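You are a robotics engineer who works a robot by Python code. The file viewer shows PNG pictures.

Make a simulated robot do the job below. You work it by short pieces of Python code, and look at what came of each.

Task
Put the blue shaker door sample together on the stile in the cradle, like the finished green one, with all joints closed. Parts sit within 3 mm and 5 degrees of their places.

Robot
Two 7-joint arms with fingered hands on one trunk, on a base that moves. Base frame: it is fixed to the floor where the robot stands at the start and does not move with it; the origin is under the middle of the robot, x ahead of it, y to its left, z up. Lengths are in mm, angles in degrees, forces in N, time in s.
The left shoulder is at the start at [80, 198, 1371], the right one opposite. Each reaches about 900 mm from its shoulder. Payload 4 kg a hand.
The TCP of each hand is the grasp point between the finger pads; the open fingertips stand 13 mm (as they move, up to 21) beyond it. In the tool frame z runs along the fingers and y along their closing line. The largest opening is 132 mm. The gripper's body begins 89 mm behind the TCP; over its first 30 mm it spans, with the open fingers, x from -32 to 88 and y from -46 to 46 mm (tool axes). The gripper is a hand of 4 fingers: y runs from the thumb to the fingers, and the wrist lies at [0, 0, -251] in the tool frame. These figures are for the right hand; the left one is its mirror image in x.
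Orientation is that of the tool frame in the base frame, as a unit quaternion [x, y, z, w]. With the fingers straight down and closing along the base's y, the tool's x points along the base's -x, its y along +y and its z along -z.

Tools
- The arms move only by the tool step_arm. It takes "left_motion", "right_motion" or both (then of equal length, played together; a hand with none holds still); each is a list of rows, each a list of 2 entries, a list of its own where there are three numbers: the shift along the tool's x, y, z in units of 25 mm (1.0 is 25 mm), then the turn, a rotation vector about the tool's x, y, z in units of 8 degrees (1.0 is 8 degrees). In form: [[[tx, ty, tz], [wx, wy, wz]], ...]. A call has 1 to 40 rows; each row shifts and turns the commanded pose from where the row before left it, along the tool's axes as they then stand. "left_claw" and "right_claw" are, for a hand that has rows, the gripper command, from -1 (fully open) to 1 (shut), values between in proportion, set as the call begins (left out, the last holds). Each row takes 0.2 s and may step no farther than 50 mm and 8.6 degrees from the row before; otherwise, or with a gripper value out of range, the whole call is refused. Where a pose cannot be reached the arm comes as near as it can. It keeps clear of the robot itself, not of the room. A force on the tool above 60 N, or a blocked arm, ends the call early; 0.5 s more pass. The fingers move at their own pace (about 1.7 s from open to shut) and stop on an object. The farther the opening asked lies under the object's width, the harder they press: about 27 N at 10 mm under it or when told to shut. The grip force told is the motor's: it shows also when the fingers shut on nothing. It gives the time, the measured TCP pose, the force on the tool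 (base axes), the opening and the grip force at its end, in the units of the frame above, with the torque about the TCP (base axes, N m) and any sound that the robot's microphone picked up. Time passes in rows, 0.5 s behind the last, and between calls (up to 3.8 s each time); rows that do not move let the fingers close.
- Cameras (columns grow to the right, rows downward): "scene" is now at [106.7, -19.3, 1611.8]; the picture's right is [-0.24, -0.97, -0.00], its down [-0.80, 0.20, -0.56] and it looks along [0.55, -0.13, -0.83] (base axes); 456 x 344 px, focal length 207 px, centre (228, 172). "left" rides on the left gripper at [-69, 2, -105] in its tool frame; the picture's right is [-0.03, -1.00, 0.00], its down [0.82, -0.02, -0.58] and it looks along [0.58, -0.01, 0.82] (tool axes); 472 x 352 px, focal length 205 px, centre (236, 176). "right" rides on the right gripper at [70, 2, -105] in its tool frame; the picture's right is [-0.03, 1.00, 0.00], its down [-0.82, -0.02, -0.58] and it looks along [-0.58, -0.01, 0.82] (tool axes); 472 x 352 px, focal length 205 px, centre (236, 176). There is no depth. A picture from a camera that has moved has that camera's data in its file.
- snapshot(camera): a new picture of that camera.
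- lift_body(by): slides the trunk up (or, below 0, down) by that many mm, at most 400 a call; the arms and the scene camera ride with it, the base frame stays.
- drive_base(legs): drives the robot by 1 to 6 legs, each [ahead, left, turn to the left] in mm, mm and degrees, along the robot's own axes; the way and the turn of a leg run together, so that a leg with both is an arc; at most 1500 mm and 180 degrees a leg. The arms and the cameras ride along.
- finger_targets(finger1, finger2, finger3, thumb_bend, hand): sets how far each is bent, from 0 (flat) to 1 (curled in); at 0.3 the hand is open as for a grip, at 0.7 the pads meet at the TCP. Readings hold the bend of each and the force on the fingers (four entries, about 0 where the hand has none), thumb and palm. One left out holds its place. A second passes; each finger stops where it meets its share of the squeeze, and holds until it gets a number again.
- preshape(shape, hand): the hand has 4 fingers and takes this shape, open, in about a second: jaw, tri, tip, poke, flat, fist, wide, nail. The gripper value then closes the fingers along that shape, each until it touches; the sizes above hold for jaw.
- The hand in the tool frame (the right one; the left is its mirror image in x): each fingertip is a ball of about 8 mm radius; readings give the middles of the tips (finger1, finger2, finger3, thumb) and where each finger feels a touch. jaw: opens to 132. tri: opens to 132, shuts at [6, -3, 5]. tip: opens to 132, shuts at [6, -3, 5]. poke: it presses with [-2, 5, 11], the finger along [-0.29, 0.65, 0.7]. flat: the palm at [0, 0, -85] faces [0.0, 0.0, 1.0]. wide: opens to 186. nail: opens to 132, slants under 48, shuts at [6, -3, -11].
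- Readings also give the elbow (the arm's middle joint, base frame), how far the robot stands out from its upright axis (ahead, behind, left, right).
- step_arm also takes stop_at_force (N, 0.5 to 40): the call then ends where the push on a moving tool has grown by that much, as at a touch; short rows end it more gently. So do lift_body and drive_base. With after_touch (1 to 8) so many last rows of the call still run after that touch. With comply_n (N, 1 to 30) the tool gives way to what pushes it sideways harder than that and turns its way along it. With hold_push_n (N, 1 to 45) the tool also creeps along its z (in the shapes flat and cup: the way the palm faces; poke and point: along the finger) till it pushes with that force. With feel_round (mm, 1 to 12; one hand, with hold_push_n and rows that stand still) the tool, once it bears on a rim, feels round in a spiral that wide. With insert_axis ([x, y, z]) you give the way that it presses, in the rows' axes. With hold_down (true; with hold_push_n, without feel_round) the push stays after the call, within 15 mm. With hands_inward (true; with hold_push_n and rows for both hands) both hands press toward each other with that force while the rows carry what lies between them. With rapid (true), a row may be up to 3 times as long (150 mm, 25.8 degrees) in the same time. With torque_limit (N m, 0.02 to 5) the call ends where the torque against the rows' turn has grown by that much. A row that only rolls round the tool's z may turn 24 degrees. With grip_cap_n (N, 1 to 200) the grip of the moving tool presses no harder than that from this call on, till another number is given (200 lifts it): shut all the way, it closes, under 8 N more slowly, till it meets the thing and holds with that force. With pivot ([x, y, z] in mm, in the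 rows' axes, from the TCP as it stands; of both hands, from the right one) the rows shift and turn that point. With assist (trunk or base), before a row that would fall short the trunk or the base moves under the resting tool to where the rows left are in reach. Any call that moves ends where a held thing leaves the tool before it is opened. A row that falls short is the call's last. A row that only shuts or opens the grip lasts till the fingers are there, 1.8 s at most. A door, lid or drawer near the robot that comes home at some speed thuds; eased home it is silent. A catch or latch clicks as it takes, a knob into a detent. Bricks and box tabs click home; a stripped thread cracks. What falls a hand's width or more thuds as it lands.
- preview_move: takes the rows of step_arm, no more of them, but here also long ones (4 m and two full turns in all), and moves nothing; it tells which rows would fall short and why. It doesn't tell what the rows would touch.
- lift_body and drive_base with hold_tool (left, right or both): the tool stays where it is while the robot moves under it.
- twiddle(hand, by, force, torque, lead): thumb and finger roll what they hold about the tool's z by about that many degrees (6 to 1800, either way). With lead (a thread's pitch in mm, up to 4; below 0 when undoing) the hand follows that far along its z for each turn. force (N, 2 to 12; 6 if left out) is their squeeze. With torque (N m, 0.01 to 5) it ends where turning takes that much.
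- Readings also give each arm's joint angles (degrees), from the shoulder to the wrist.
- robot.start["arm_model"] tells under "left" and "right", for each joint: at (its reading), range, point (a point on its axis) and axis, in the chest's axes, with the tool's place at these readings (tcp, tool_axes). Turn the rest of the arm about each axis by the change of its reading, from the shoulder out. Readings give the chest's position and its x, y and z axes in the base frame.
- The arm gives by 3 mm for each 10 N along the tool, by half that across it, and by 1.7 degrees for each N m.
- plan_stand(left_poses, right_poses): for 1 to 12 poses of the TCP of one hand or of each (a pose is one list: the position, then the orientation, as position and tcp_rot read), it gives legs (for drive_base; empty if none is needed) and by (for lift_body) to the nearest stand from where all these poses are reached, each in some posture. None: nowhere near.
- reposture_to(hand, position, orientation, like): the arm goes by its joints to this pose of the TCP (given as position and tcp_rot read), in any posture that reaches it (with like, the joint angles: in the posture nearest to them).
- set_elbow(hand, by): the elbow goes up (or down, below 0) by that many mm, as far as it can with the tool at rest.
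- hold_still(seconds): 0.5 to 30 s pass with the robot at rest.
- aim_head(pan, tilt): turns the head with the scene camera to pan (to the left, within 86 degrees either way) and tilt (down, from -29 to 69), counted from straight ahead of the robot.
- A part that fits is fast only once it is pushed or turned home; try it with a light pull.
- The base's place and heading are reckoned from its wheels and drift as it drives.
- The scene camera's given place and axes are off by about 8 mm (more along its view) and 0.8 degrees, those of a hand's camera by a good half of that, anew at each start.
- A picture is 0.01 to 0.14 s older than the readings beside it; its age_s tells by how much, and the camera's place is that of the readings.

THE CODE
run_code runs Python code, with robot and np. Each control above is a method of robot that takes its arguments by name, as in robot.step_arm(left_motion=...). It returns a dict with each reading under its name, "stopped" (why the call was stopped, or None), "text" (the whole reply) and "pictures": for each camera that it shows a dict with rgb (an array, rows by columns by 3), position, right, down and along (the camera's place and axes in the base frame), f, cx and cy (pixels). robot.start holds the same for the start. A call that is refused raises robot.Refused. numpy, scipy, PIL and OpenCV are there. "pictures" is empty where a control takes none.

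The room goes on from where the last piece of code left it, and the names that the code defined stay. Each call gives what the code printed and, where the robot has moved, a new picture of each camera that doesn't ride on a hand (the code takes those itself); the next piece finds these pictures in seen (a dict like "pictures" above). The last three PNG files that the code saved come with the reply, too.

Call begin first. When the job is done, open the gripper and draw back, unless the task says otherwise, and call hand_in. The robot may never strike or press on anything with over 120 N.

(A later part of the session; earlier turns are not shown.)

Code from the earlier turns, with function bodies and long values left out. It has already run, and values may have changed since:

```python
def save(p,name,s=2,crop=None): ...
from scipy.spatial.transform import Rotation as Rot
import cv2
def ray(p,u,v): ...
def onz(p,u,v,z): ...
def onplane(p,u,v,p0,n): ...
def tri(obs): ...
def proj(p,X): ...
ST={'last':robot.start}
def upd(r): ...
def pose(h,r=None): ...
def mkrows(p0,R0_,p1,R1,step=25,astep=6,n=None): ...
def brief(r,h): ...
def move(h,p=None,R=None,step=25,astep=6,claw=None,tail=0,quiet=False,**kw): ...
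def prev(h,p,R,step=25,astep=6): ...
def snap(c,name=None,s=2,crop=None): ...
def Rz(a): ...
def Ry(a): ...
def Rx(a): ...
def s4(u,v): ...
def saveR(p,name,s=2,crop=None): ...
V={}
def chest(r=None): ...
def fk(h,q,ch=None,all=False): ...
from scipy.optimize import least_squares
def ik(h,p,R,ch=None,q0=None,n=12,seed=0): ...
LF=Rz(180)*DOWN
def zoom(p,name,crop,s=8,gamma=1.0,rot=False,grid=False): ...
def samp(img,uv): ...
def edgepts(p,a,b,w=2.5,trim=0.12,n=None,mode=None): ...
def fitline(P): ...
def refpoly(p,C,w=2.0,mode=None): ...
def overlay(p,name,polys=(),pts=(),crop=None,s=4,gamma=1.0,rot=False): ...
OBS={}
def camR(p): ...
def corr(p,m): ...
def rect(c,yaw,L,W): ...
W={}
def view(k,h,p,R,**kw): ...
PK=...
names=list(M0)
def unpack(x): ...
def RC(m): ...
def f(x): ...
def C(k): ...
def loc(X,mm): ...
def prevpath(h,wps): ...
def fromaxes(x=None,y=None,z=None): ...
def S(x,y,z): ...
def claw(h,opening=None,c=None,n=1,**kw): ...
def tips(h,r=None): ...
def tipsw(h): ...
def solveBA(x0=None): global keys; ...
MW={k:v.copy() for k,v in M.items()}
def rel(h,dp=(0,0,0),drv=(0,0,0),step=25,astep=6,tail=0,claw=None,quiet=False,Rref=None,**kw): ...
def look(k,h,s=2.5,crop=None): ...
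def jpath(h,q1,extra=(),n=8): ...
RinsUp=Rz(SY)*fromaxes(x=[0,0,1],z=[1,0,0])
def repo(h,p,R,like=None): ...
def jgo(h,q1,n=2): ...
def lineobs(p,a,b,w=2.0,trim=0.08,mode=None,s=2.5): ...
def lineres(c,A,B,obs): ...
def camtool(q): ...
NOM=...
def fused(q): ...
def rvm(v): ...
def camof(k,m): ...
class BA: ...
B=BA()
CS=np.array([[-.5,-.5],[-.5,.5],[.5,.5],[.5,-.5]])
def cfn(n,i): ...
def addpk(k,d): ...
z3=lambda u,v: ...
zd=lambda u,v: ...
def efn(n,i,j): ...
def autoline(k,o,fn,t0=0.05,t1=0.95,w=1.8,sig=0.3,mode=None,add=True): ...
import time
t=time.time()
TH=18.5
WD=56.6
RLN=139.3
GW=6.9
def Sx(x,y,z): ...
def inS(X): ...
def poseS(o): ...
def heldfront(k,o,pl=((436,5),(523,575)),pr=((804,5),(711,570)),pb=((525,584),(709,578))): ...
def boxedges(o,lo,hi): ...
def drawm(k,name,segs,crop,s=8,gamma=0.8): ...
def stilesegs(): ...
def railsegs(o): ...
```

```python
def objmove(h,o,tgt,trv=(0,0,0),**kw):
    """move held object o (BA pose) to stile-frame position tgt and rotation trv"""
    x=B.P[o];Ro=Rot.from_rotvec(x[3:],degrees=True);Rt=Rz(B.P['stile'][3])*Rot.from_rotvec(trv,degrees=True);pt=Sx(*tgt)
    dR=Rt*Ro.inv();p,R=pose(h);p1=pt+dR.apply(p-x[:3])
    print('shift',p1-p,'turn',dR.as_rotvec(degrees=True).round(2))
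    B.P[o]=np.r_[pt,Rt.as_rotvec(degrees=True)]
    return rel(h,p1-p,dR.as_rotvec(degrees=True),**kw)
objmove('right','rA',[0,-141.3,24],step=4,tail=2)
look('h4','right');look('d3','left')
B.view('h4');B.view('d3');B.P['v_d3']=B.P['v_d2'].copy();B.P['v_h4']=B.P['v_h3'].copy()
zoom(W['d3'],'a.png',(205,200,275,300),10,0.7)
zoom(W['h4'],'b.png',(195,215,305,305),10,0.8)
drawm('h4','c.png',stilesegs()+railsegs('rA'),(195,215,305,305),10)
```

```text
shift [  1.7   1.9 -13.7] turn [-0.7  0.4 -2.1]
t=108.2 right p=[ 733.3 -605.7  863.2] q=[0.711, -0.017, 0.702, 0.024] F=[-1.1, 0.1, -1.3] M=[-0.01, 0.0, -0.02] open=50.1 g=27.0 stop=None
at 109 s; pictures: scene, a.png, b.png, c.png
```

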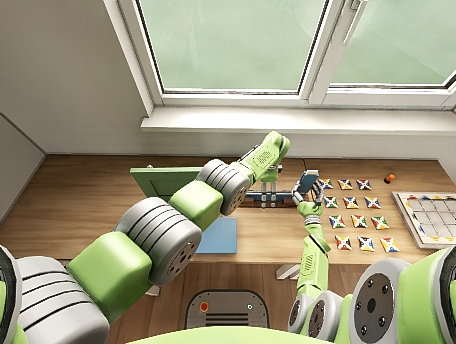

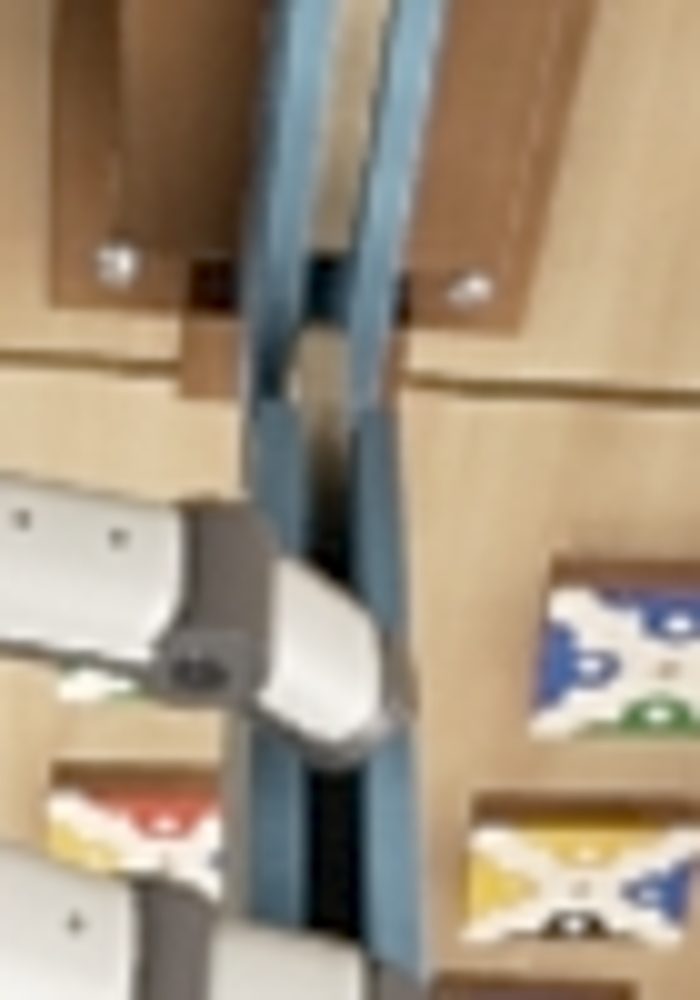

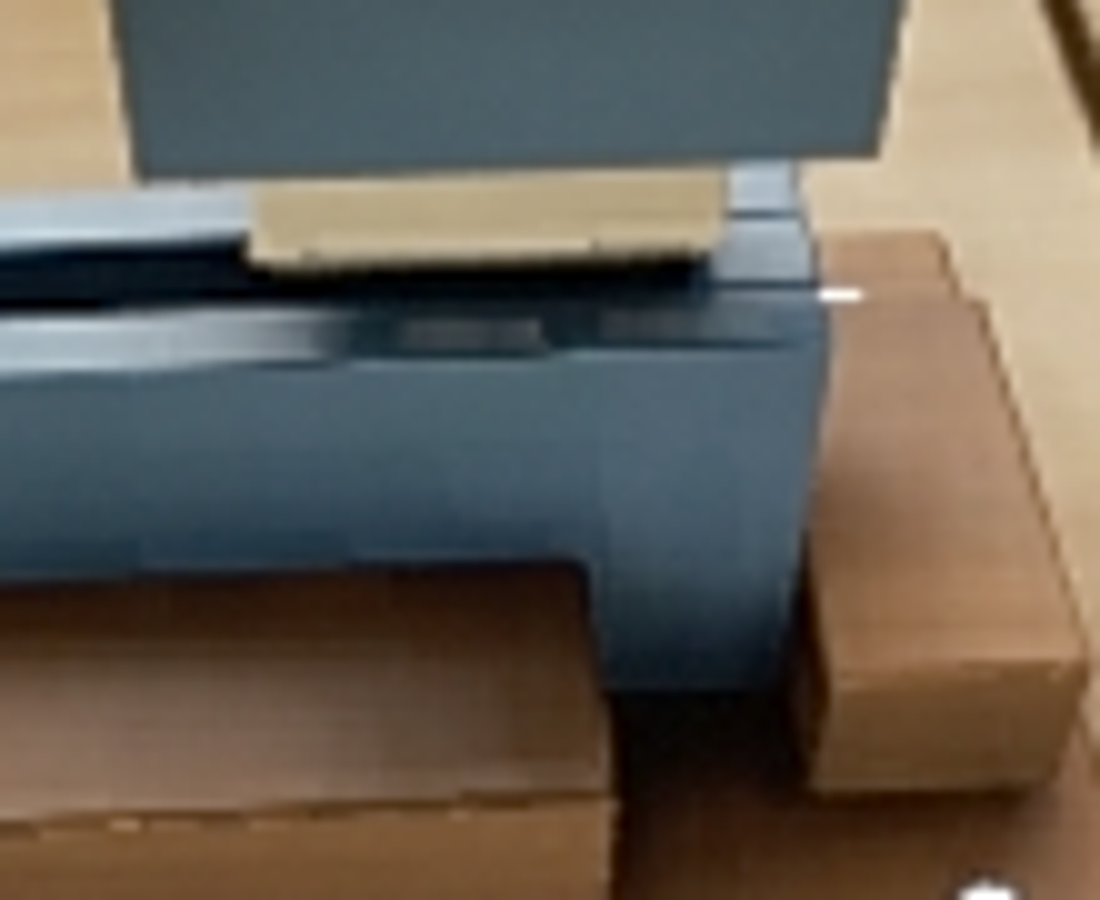

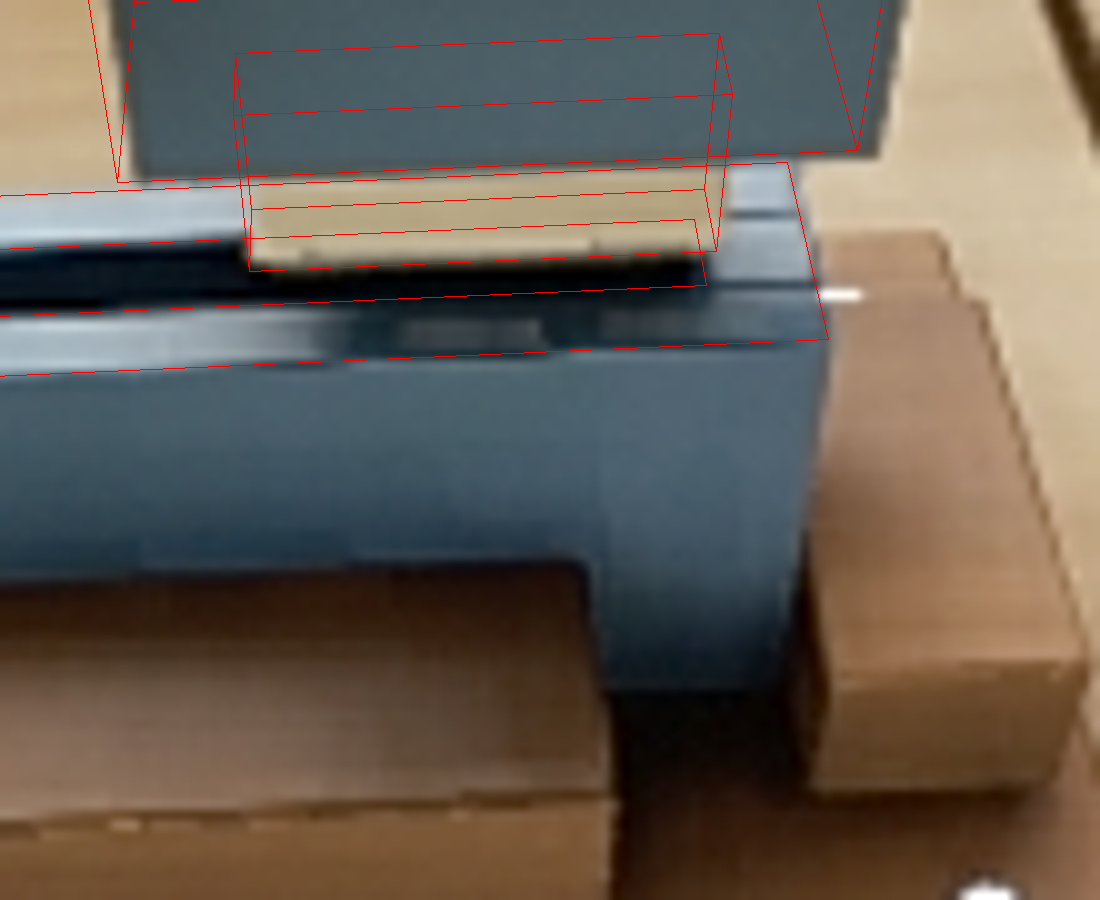

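```python
rel('right',[0,0.9,0],tail=1)
r=rel('right',[0,0,-12],step=1,stop_at_force=7,tail=2)
print(r.get('right_mean force'))
look('h5','right');look('d4','left')
zoom(W['d4'],'a.png',(205,200,275,300),8,0.7)
zoom(W['h5'],'b.png',(195,215,305,305),8,0.8)
print(ST['last']['right_mean force'],ST['last']['right_moment'])
```

```text
t=109.7 right p=[ 733.3 -604.2  861.5] q=[0.711, -0.017, 0.702, 0.024] F=[-0.5, -0.8, -0.3] M=[-0.03, 0.0, -0.02] open=50.1 g=26.8 stop=None
t=112.7 right p=[ 731.7 -605.1  850. ] q=[0.711, -0.017, 0.702, 0.026] F=[0.8, -0.8, -1.3] M=[0.01, -0.02, -0.01] open=50.1 g=27.2 stop=None
[0.44, -0.43, -1.06]
[0.9, -0.21, -0.82] [0.04, 0.0, -0.01]
at 114 s; pictures: scene, d4.png, a.png, b.png
```

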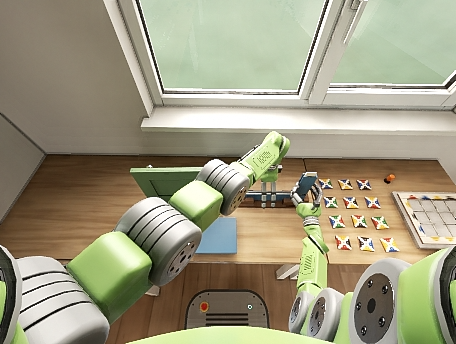

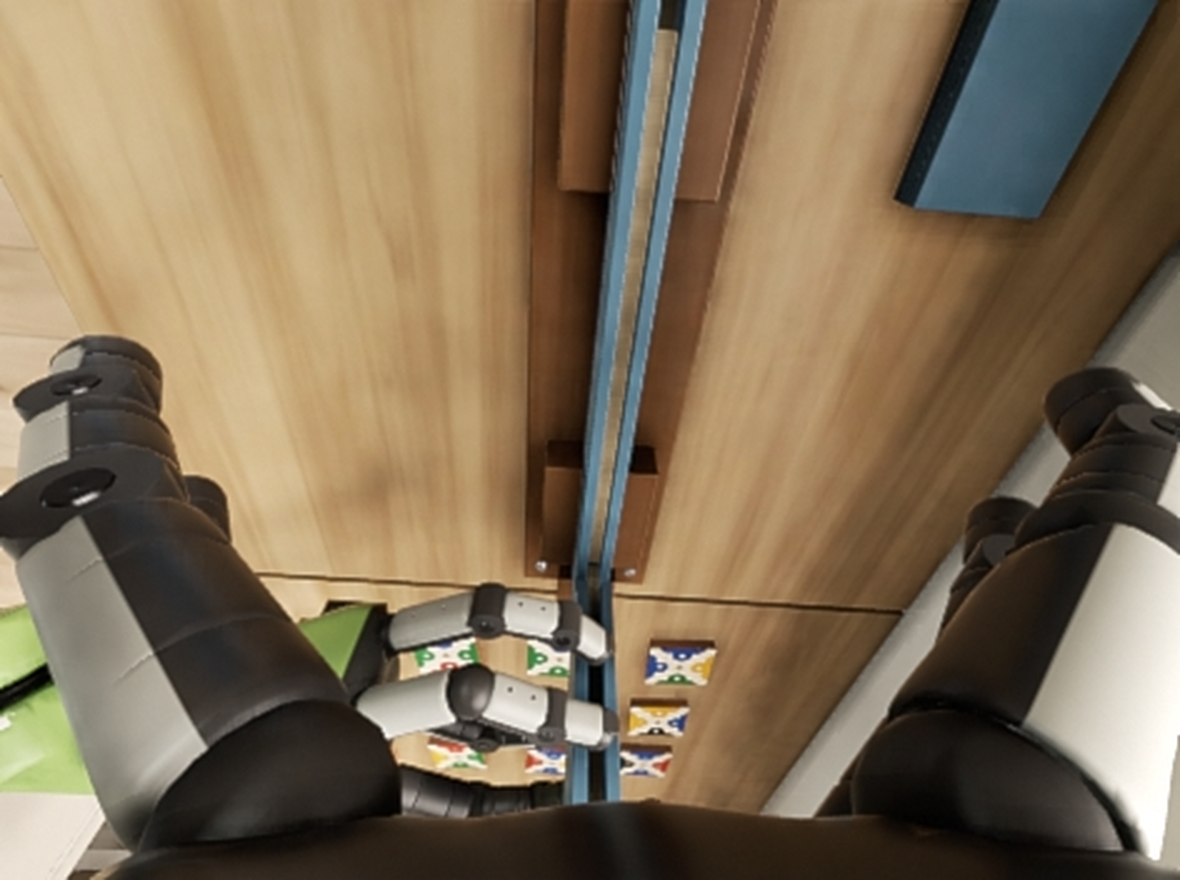

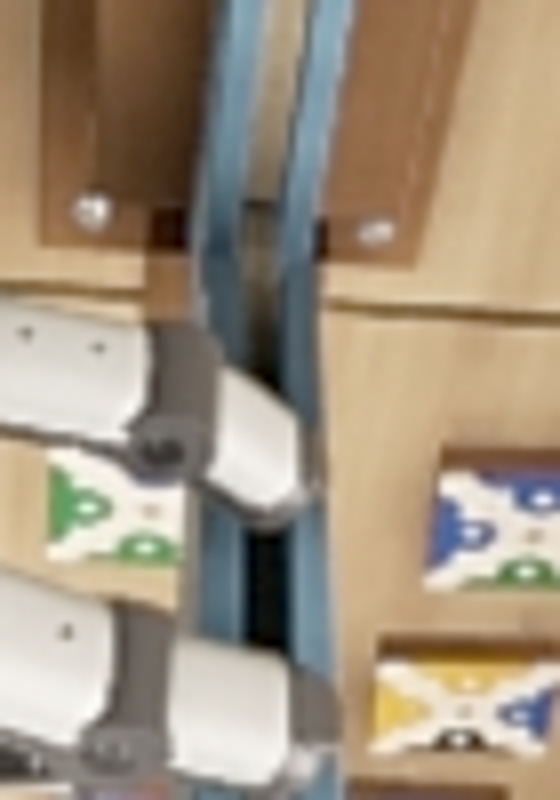

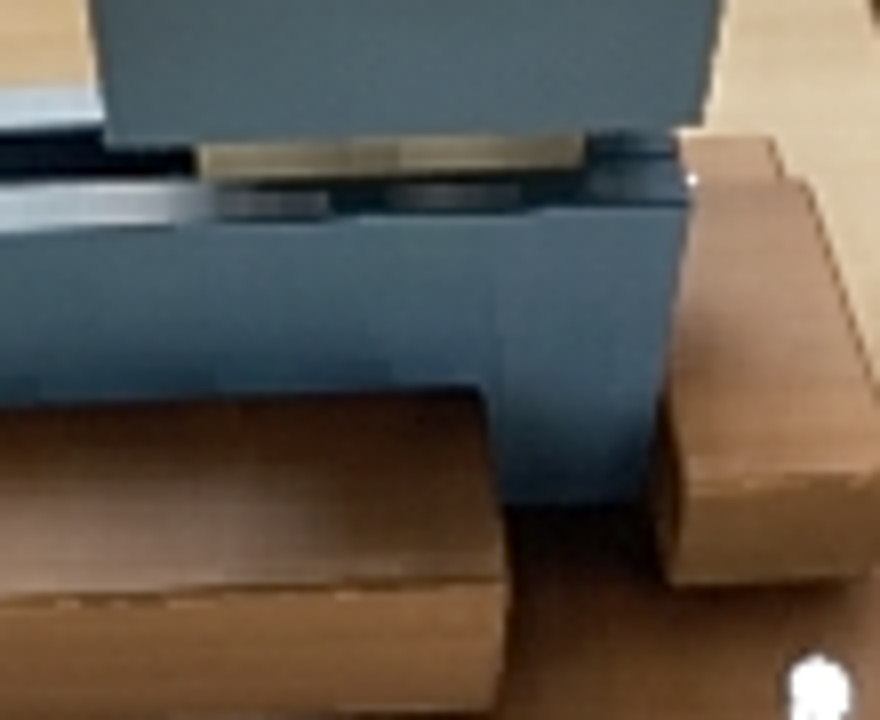

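```python
r=rel('right',[0,0,-18],step=1,stop_at_force=15,tail=2)
look('h6','right');look('d5','left')
zoom(W['d5'],'a.png',(205,200,275,300),8,0.7)
zoom(W['h6'],'b.png',(195,205,305,295),8,0.8)
print(ST['last']['right_mean force'],ST['last']['right_moment'],ST['last'].get('right_touch'));print([l for l in r['text'].split('\n') if 'sound' in l or 'heard' in l])
```

```text
t=117.9 right p=[ 733.1 -604.5  838.1] q=[0.708, -0.016, 0.706, 0.023] F=[-1.7, 1.4, 12.1] M=[0.04, 0.0, 0.03] open=50.1 g=26.6 stop=None
[-1.59, 1.59, 12.45] [0.06, 0.05, 0.03] [[18.1, 28.5, 4.7], [-17.0, 27.8, 4.0], [-18.3, -28.9, 5.4], [19.6, -27.9, 2.9]]
[]
at 119 s; pictures: scene, d5.png, a.png, b.png
```

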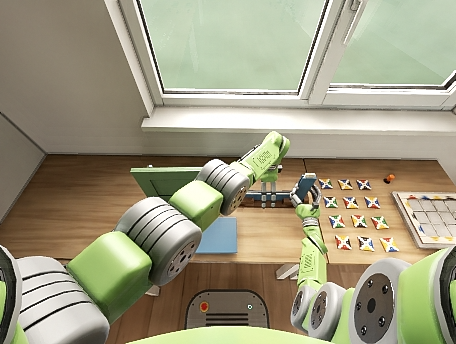

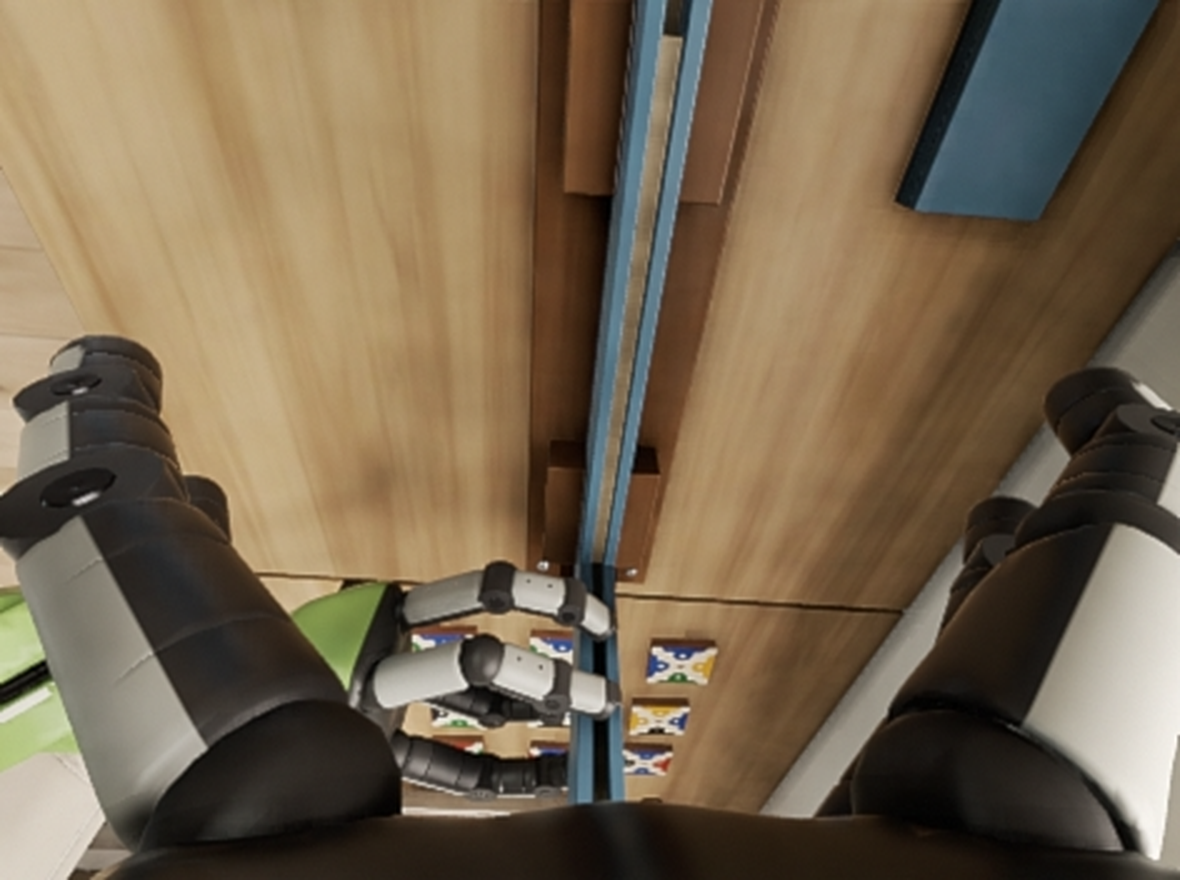

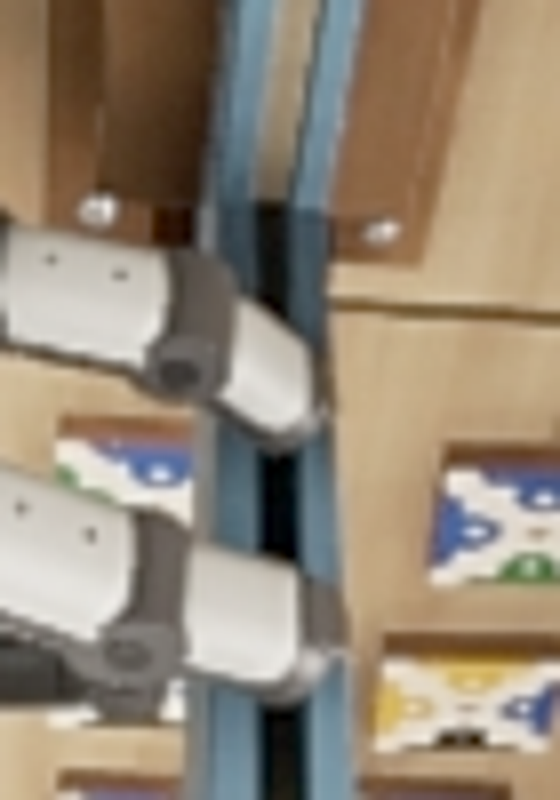

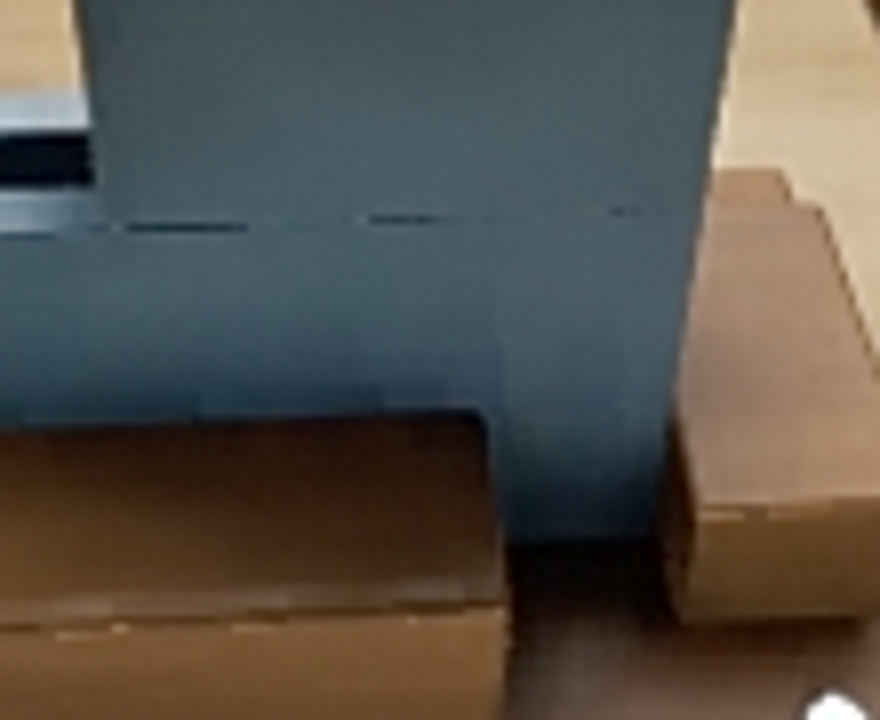

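```python
rel('right',[0,0,4],step=2)
r=claw('right',85,n=2);brief(r,'right')
rel('right',[-90,0,10],step=15)
look('h7','right')
rel('left',[-60,60,60],step=20)
move('left',[560,-150,1020],Rz(-85)*LF)
upd(robot.preshape(shape='jaw',hand='left'))
print(prevpath('left',[([580,90,900],Rz(-91)*LF,8),([623,95,800],Rz(-91)*LF,4),([623,95,725],Rz(-91)*LF,3)]))
```

```text
t=119.6 right p=[ 733.1 -604.5  838.3] q=[0.709, -0.018, 0.705, 0.024] F=[-0.3, 0.9, 5.4] M=[-0.03, -0.03, 0.0] open=50.1 g=27.4 stop=None
t=122.0 right p=[ 733.1 -604.3  838.2] q=[0.71, -0.018, 0.704, 0.025] F=[0.1, -0.6, 0.7] M=[0.0, 0.03, -0.03] open=83.4 g=0.1 stop=None
t=123.8 right p=[ 643.4 -604.7  844.4] q=[0.711, -0.016, 0.703, 0.023] F=[0.6, 0.1, -0.1] M=[0.0, -0.02, 0.02] open=83.4 g=0.2 stop=None
t=126.2 left p=[ 665.2 -365.9  923.6] q=[0.72, -0.694, 0.003, 0.002] F=[-0.2, 0.3, -0.5] M=[-0.01, 0.05, 0.0] open=186.1 g=0.2 stop=None
t=129.3 left p=[ 558.7 -150.4 1020.5] q=[0.738, -0.675, -0.002, -0.002] F=[0.3, 0.0, -0.7] M=[0.04, -0.02, -0.01] open=186.1 g=0.0 stop=None
[8, 12, 15]
every row is in reach
left fingertips at the last pose, as now bent (base frame): [[550.0, 114.0, 721.0], [550.0, 78.0, 721.0], [700.0, 76.0, 721.0], [699.0, 112.0, 721.0]]
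at 130 s; pictures: scene, h7.png
```

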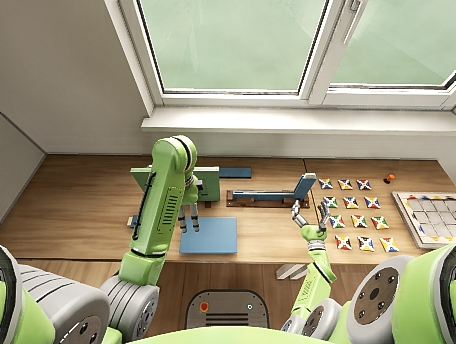

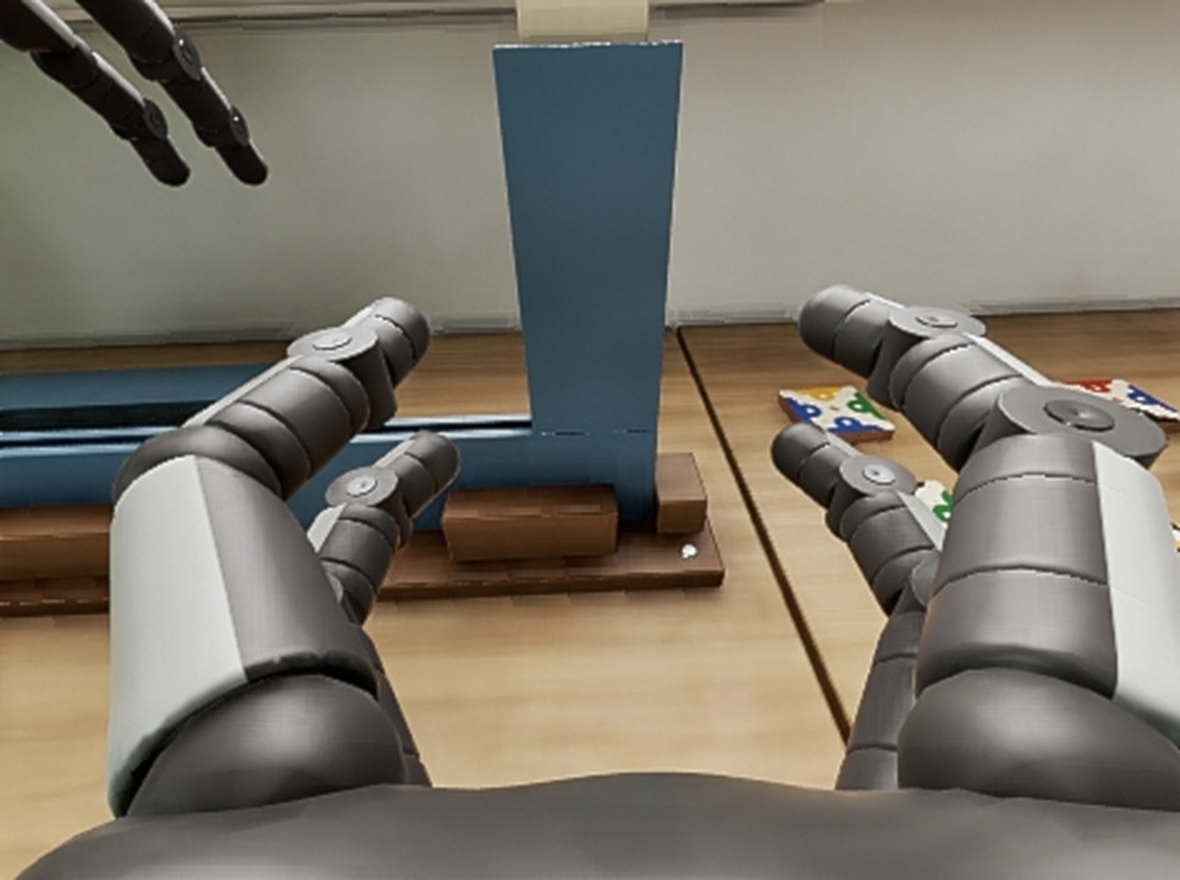

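```python
claw('left',80)
RpL=Rz(-91)*LF
move('left',[570,60,900],RpL)
view('e1','left',[610,85,830],RpL)
view('e2','left',[620,88,790],RpL)
print(ST['last']['left_joint angles'])
```

```text
t=135.7 left p=[570.5  59.5 901.9] q=[-0.701, 0.713, 0.0, 0.001] F=[0.9, 0.6, 0.3] M=[0.03, -0.03, 0.02] open=78.4 g=0.2 stop=None
t=137.2 left p=[610.6  86.1 828.3] q=[-0.701, 0.713, 0.0, 0.001] F=[0.0, 0.2, -0.5] M=[0.01, 0.02, 0.02] open=78.4 g=0.1 stop=None
t=138.6 left p=[619.   86.3 790.7] q=[-0.7, 0.714, -0.003, -0.004] F=[0.4, 0.2, -0.5] M=[-0.02, 0.03, -0.02] open=78.4 g=0.1 stop=None
[23.2, -8.9, 42.3, 56.1, 145.3, 109.1, -59.2]
at 139 s; pictures: scene, e1.png, e2.png
```

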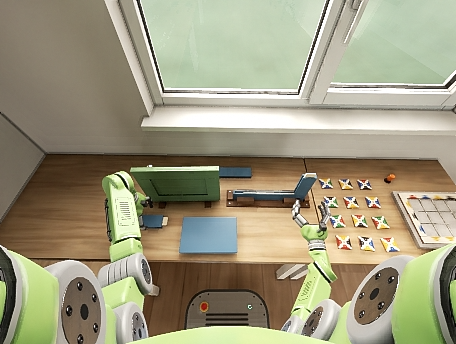

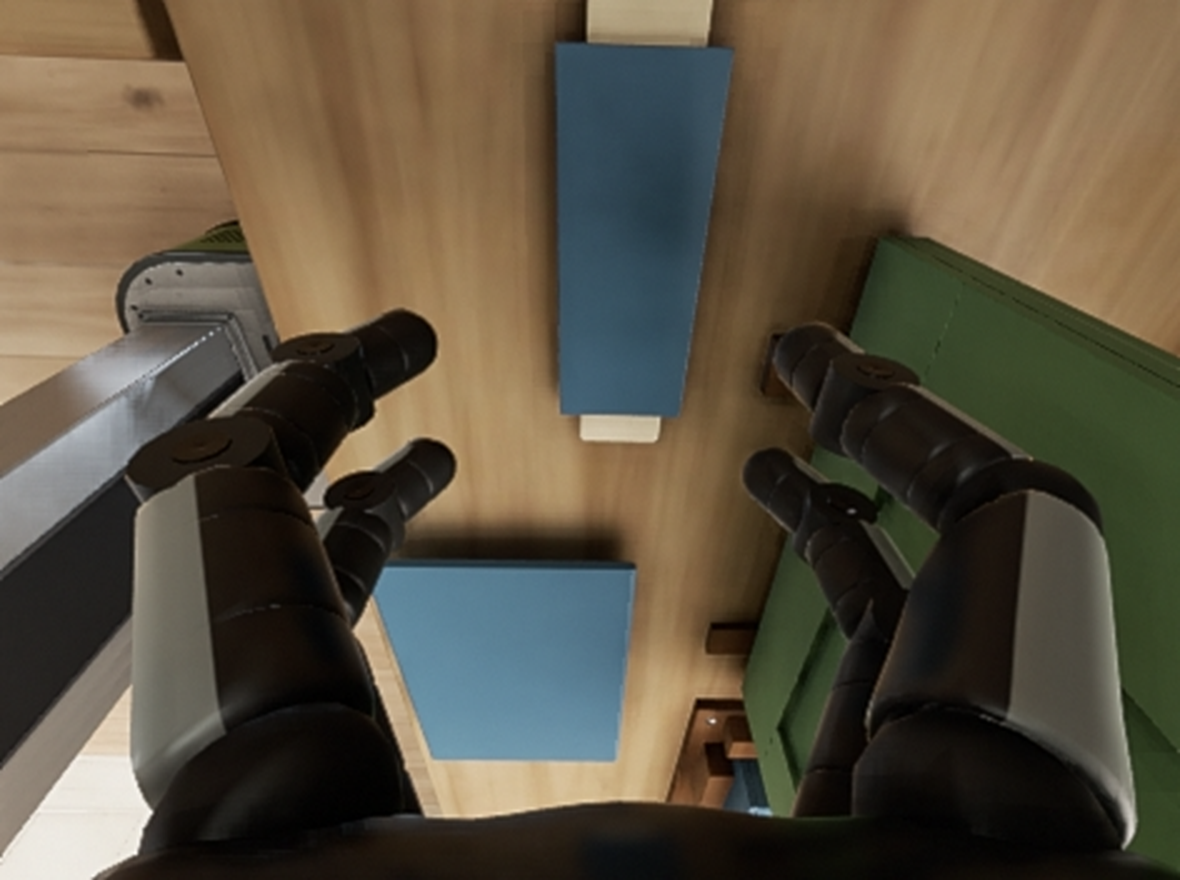

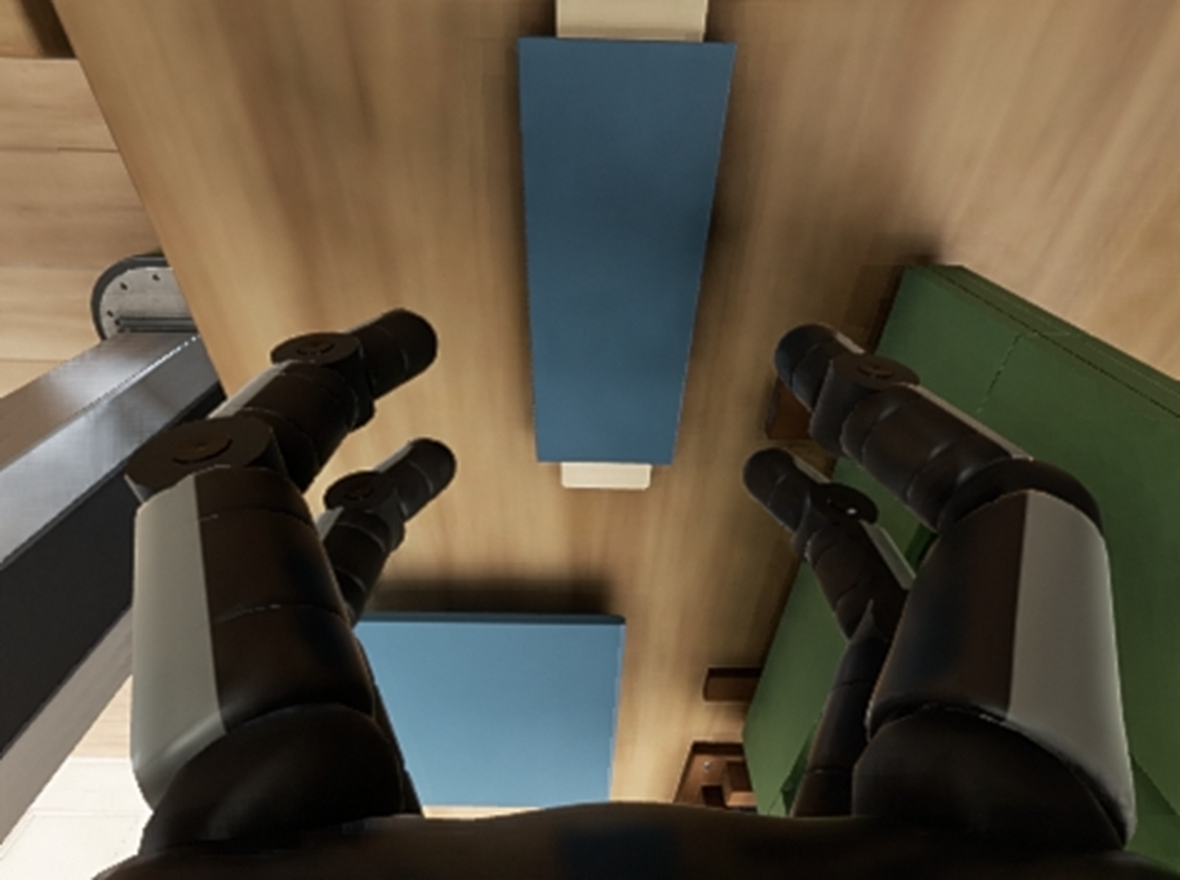

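```python
B.par('railL',[624,92,729.2,-1])
for k,cs in (('e1',[(561,413),(556,43),(733,48),(680,416)]),('e2',[(538,460),(519,38),(737,44),(671,464)])):
    c=refpoly(W[k],np.array(cs)/2.5,mode=[-0.7,0,0.7])
    for i in range(4):B.pt(k,'railL',cfn('rail',i),c[i],sc=1)
addpk('e1',{'panel':{0:(433,758),3:(615,760),2:(636,569)}});addpk('e2',{'panel':{2:(626,625)}})
B.extra.append(lambda P:[(P['railL'][2]-P['rail'][2])/0.3])
B.solve(free=['railL','m_left','v_e1','v_e2','v_d1','v_d2','railL0','v_l1','v_l3','v_l4','v_l5','panel','d_panel'],views=['e1','e2','d1','d2','l1','l3','l4','l5','c1','c6','c7','c8'])
x=B.P['railL'];RpL=Rz(x[3]-90)*LF;g=x[:3]+RpL.apply([10,0,0]);print(g)
move('left',[g[0],g[1],745],RpL,step=15,tail=1)
p,_=pose('left');print(g[:2]-p[:2])
r=rel('left',[0,0,-27],step=2,stop_at_force=3)
print(tipsw('left'),r['left_finger forces'])
```

```text
cost 205.7 254 68
railL [624.79, 95.51, 728.9, -0.72] [0.49, 0.61, 0.28, 0.14]
m_left [-1.26, -1.85, -1.33, -0.36, -0.13, -0.44] [0.53, 0.72, 0.42, 0.11, 0.1, 0.08]
railL0 [623.44, 98.73, 728.95, -0.61] [0.57, 0.57, 0.4, 0.21]
panel [560.08, -188.27, 740.25, -0.24] [0.43, 0.48, 0.43, 0.13]
d_panel [239.06, 152.95] [0.92, 0.73]
  outlier d2 stile [[705.0, 20.0], [612.0, 570.0]] [-1.5 -0.9]
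  outlier d2 stile [[654.0, 40.0], [592.0, 550.0]] [-0.2  0.9]
  outlier d2 rA [610.0, 626.0] [ 0.8 -8.6]
  outlier d1 rA [620.0, 616.0] [ 1.4 -7.5]
  outlier d1 rA [611.0, 615.0] [ 1.2 -7.8]
  outlier d2 rA [599.0, 625.0] [ 0.6 -8.7]
  outlier d2 rA [591.0, 601.0] [ 0.5 -6.8]
  outlier d2 rA [[599.0, 640.0], [598.0, 745.0]] [0.9 1.4]
[624.7  85.5 728.9]
t=140.4 left p=[624.9  86.  745.3] q=[-0.704, 0.71, 0.002, 0.004] F=[0.9, 0.1, 0.7] M=[0.01, -0.02, 0.0] open=78.4 g=0.1 stop=None
[-0.2 -0.5]
t=143.5 left p=[626.   86.  723.5] q=[-0.704, 0.71, 0.001, 0.003] F=[0.5, -0.3, 0.1] M=[0.0, 0.0, -0.01] open=80.2 g=0.0 stop=stopped in row 13 (left hand): the force on the tool changed by as much as was asked; the commanded pose now lies on the row's line, as far along as the tool got
[[578.4 104.4 718.3]
 [577.5  68.8 718.1]
 [673.8  68.1 718.6]
 [674.1 103.6 718.1]] [0.0, 0.1, 0.1, 0.2, 0.0, 0.1]
at 144 s; pictures: scene
```

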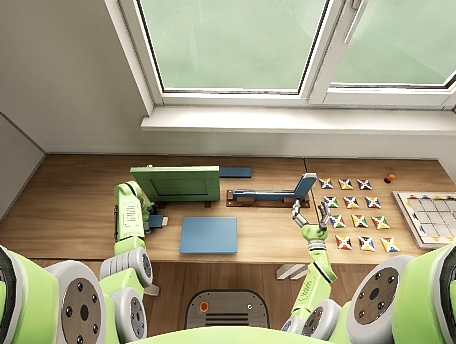

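```python
B.obs=[o for o in B.obs if o[1]!='rA'];del B.P['rA']
rel('left',[0,0,1.2])
r=claw('left',c=1,n=3);brief(r,'left');print(r['left_finger forces'],tips('left').tolist())
rel('left',[0,0,10],step=5)
r=rel('left',[-40,0,90],step=15,tail=2);print(r['left_finger forces'],r.get('left_touch'))
r=rel('left',[-40,-30,80],step=20)
look('g1','left')
SY=B.P['stile'][3];RinsL=Rz(SY)*fromaxes(x=[0,0,-1],z=[1,0,0])
print(ST['last']['left_joint angles'])
for dz in (0,-100,-200):
    cp,cR=chest();print(dz,[q.round(0).tolist() for q in ik('left',Sx(-5,141,60),RinsL,ch=(cp+[0,0,dz],cR),n=14)])
print(prevpath('left',[([600,-200,930],RinsL,14),(Sx(-50,141,120),RinsL,4),(Sx(-5,141,95),RinsL,2),(Sx(-5,141,55),RinsL,2)]))
```

```text
t=144.0 left p=[626.4  85.9 725.7] q=[-0.704, 0.71, 0.002, 0.004] F=[-0.1, -0.4, 0.4] M=[0.0, 0.0, 0.01] open=80.5 g=0.2 stop=None
t=146.2 left p=[626.4  85.8 725.4] q=[-0.704, 0.71, 0.001, 0.003] F=[-0.8, -0.1, -0.6] M=[-0.05, 0.02, 0.01] open=49.6 g=27.4 stop=None
[24.6, 24.6, 27.4, 0.0, 26.7, 0.0] [[-18.3, 33.4, 5.8], [18.3, 32.4, 4.7], [17.9, -32.3, 5.4], [-17.7, -32.0, 5.1]]
t=147.1 left p=[627.8  86.9 735.8] q=[-0.705, 0.71, 0.001, 0.003] F=[0.1, -0.4, -0.7] M=[-0.04, -0.02, 0.0] open=49.6 g=27.2 stop=None
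t=149.0 left p=[586.7  84.6 825.9] q=[-0.704, 0.71, 0.001, 0.004] F=[0.2, 1.3, -1.2] M=[0.0, 0.0, 0.0] open=49.6 g=26.8 stop=None
[24.7, 24.5, 28.0, 0.0, 27.3, 0.0] [[-18.0, 28.7, 4.8], [17.7, 29.2, 5.7], [17.8, -28.1, 4.8], [-18.1, -28.5, 2.2]]
t=150.5 left p=[545.6  56.2 906.5] q=[-0.704, 0.71, 0.001, 0.004] F=[0.8, -0.3, -1.1] M=[-0.01, 0.01, 0.01] open=49.6 g=27.1 stop=None
[22.7, -36.3, 66.4, 76.5, 129.2, 135.0, -73.7]
0 [[-46.0, 15.0, 3.0, 34.0, 40.0, 66.0, 30.0], [-46.0, 14.0, 4.0, 33.0, -103.0, -66.0, -114.0], [-46.0, 51.0, -25.0, 2.0, -107.0, -84.0, -86.0]]
-100 [[-46.0, -6.0, 18.0, 64.0, 63.0, 55.0, 4.0], [-46.0, -12.0, 35.0, 50.0, 59.0, 56.0, 9.0], [-46.0, -7.0, 22.0, 61.0, -89.0, -55.0, -146.0], [-46.0, -16.0, 49.0, 35.0, -95.0, -58.0, -135.0]]
-200 [[-46.0, -9.0, 18.0, 87.0, 82.0, 53.0, -23.0], [-46.0, -31.0, 69.0, 44.0, -83.0, -53.0, -156.0], [-46.0, -17.0, 35.0, 74.0, 79.0, 53.0, -18.0]]
[14, 18, 20, 22]
every row is in reach
left fingertips at the last pose, as now bent (base frame): [[744.0, -291.0, 852.0], [744.0, -291.0, 816.0], [742.0, -356.0, 816.0], [742.0, -356.0, 852.0]]
at 151 s; pictures: scene, g1.png
```

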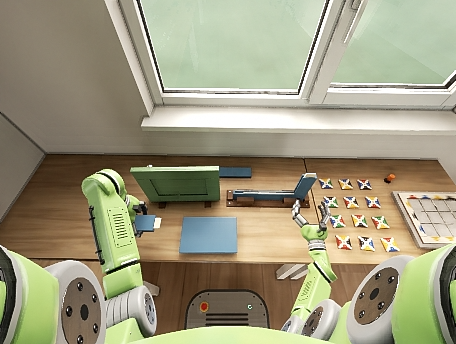

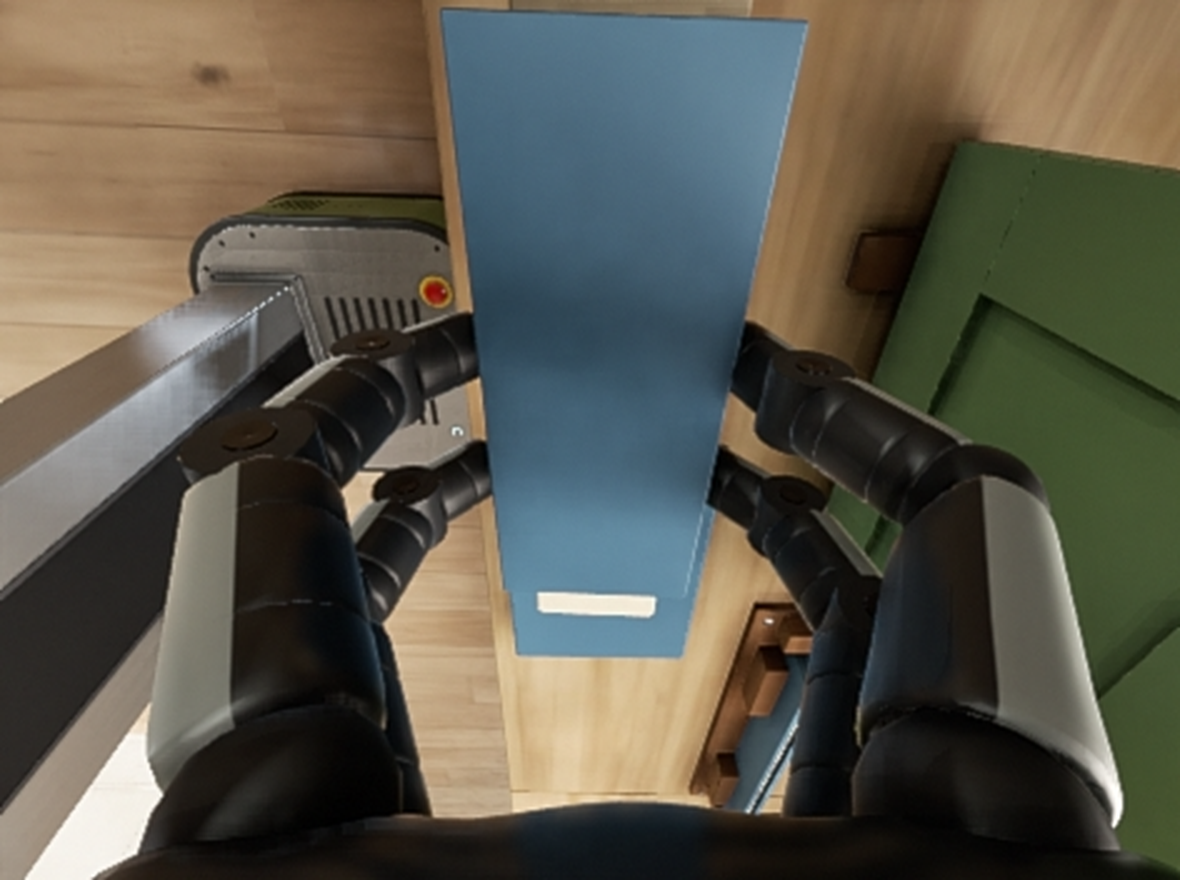

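```python
rel('right',[-20,0,80],step=20)
rel('left',[-10,0,70],step=20)
r=upd(robot.lift_body(by=-70));brief(r,'left');brief(r,'right')
Rlook=Rz(50)*RinsUp
print(prevpath('right',[([610,-560,870],Rz(25)*RinsUp,4),([660,-480,850],Rlook,5)]))
print(prevpath('left',[([590,-220,930],RinsL,14),(Sx(-70,141,130),RinsL,4),(Sx(-5,141,95),RinsL,2),(Sx(-5,141,55),RinsL,2)]))
```

```text
t=152.4 right p=[ 623.1 -604.1  925.7] q=[0.71, -0.017, 0.703, 0.023] F=[1.0, -0.6, -0.6] M=[-0.01, 0.01, -0.01] open=83.4 g=0.0 stop=None
t=154.0 left p=[536.1  56.1 975.2] q=[-0.705, 0.71, 0.001, 0.004] F=[0.1, -0.6, -1.0] M=[-0.06, -0.01, 0.0] open=49.6 g=27.3 stop=None
t=155.3 left p=[534.2  57.4 906.7] q=[-0.704, 0.71, 0.001, 0.003] F=[-0.7, 0.4, -1.0] M=[-0.02, 0.02, 0.01] open=49.6 g=27.4 stop=None
t=155.3 right p=[ 623.1 -603.5  855.7] q=[0.71, -0.017, 0.704, 0.024] F=[-0.1, 0.4, 0.2] M=[0.02, -0.01, 0.01] open=83.4 g=0.0 stop=None
[4, 9]
every row is in reach
right fingertips at the last pose, as now bent (base frame): [[702.0, -511.0, 867.0], [701.0, -511.0, 831.0], [626.0, -445.0, 831.0], [625.0, -444.0, 868.0]]
[14, 18, 20, 22]
every row is in reach
left fingertips at the last pose, as now bent (base frame): [[744.0, -292.0, 850.0], [744.0, -292.0, 814.0], [743.0, -357.0, 814.0], [742.0, -357.0, 850.0]]
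at 155 s; pictures: scene
```

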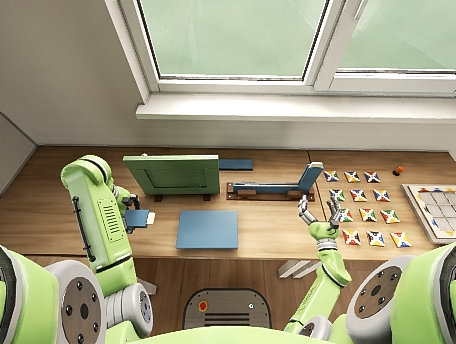

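```python
r=move('left',[590,-220,930],RinsL,step=20,astep=5);print(r['left_joint angles'],r['left_elbow'])
move('left',Sx(-80,141,130),RinsL,step=20)
r=move('left',Sx(-5,141.3,95),RinsL,step=12,tail=1);print(r['left_joint angles'],r['left_elbow'])
move('right',[610,-560,870],Rz(25)*RinsUp,step=20)
move('right',[660,-480,850],Rlook,step=20,tail=1)
look('g2','left');look('k1','right');
```

```text
t=156.1 left p=[536.   53.4 906.8] q=[-0.699, 0.715, 0.0, 0.012] F=[-0.3, 0.3, -0.8] M=[-0.02, -0.01, -0.01] open=49.6 g=26.9 stop=stopped in row 2 (left hand): the arm was blocked (arm near the robot's body); the commanded pose is now the measured one
[22.9, -42.2, 77.9, 80.1, 115.6, 152.4, -88.3] [264.0, -64.3, 1057.3]
t=156.8 left p=[537.6  54.  907. ] q=[-0.697, 0.717, 0.001, 0.015] F=[0.7, -0.1, 0.2] M=[0.01, 0.02, -0.01] open=49.6 g=26.9 stop=stopped in row 2 (left hand): the arm was blocked (arm near the robot's body); the commanded pose is now the measured one
t=158.0 left p=[548.6  30.4 905.9] q=[-0.67, 0.74, 0.001, 0.064] F=[0.1, 0.1, -0.5] M=[0.01, 0.01, -0.01] open=49.6 g=27.4 stop=stopped in row 4 (left hand): the arm was blocked (arm near the robot's body); the commanded pose is now the measured one
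[16.0, -42.2, 70.5, 90.1, 118.1, 145.7, -81.6] [249.1, -71.8, 1042.9]
t=160.2 right p=[ 610.  -562.1  870.2] q=[0.692, 0.145, 0.692, -0.147] F=[0.7, 0.0, 0.0] M=[0.01, -0.03, 0.01] open=83.5 g=0.0 stop=None
t=161.8 right p=[ 659.4 -479.9  850.5] q=[0.642, 0.294, 0.644, -0.293] F=[-0.3, 0.1, 0.9] M=[-0.01, 0.01, 0.01] open=83.5 g=0.1 stop=None
at 163 s; pictures: scene, g2.png, k1.png
```

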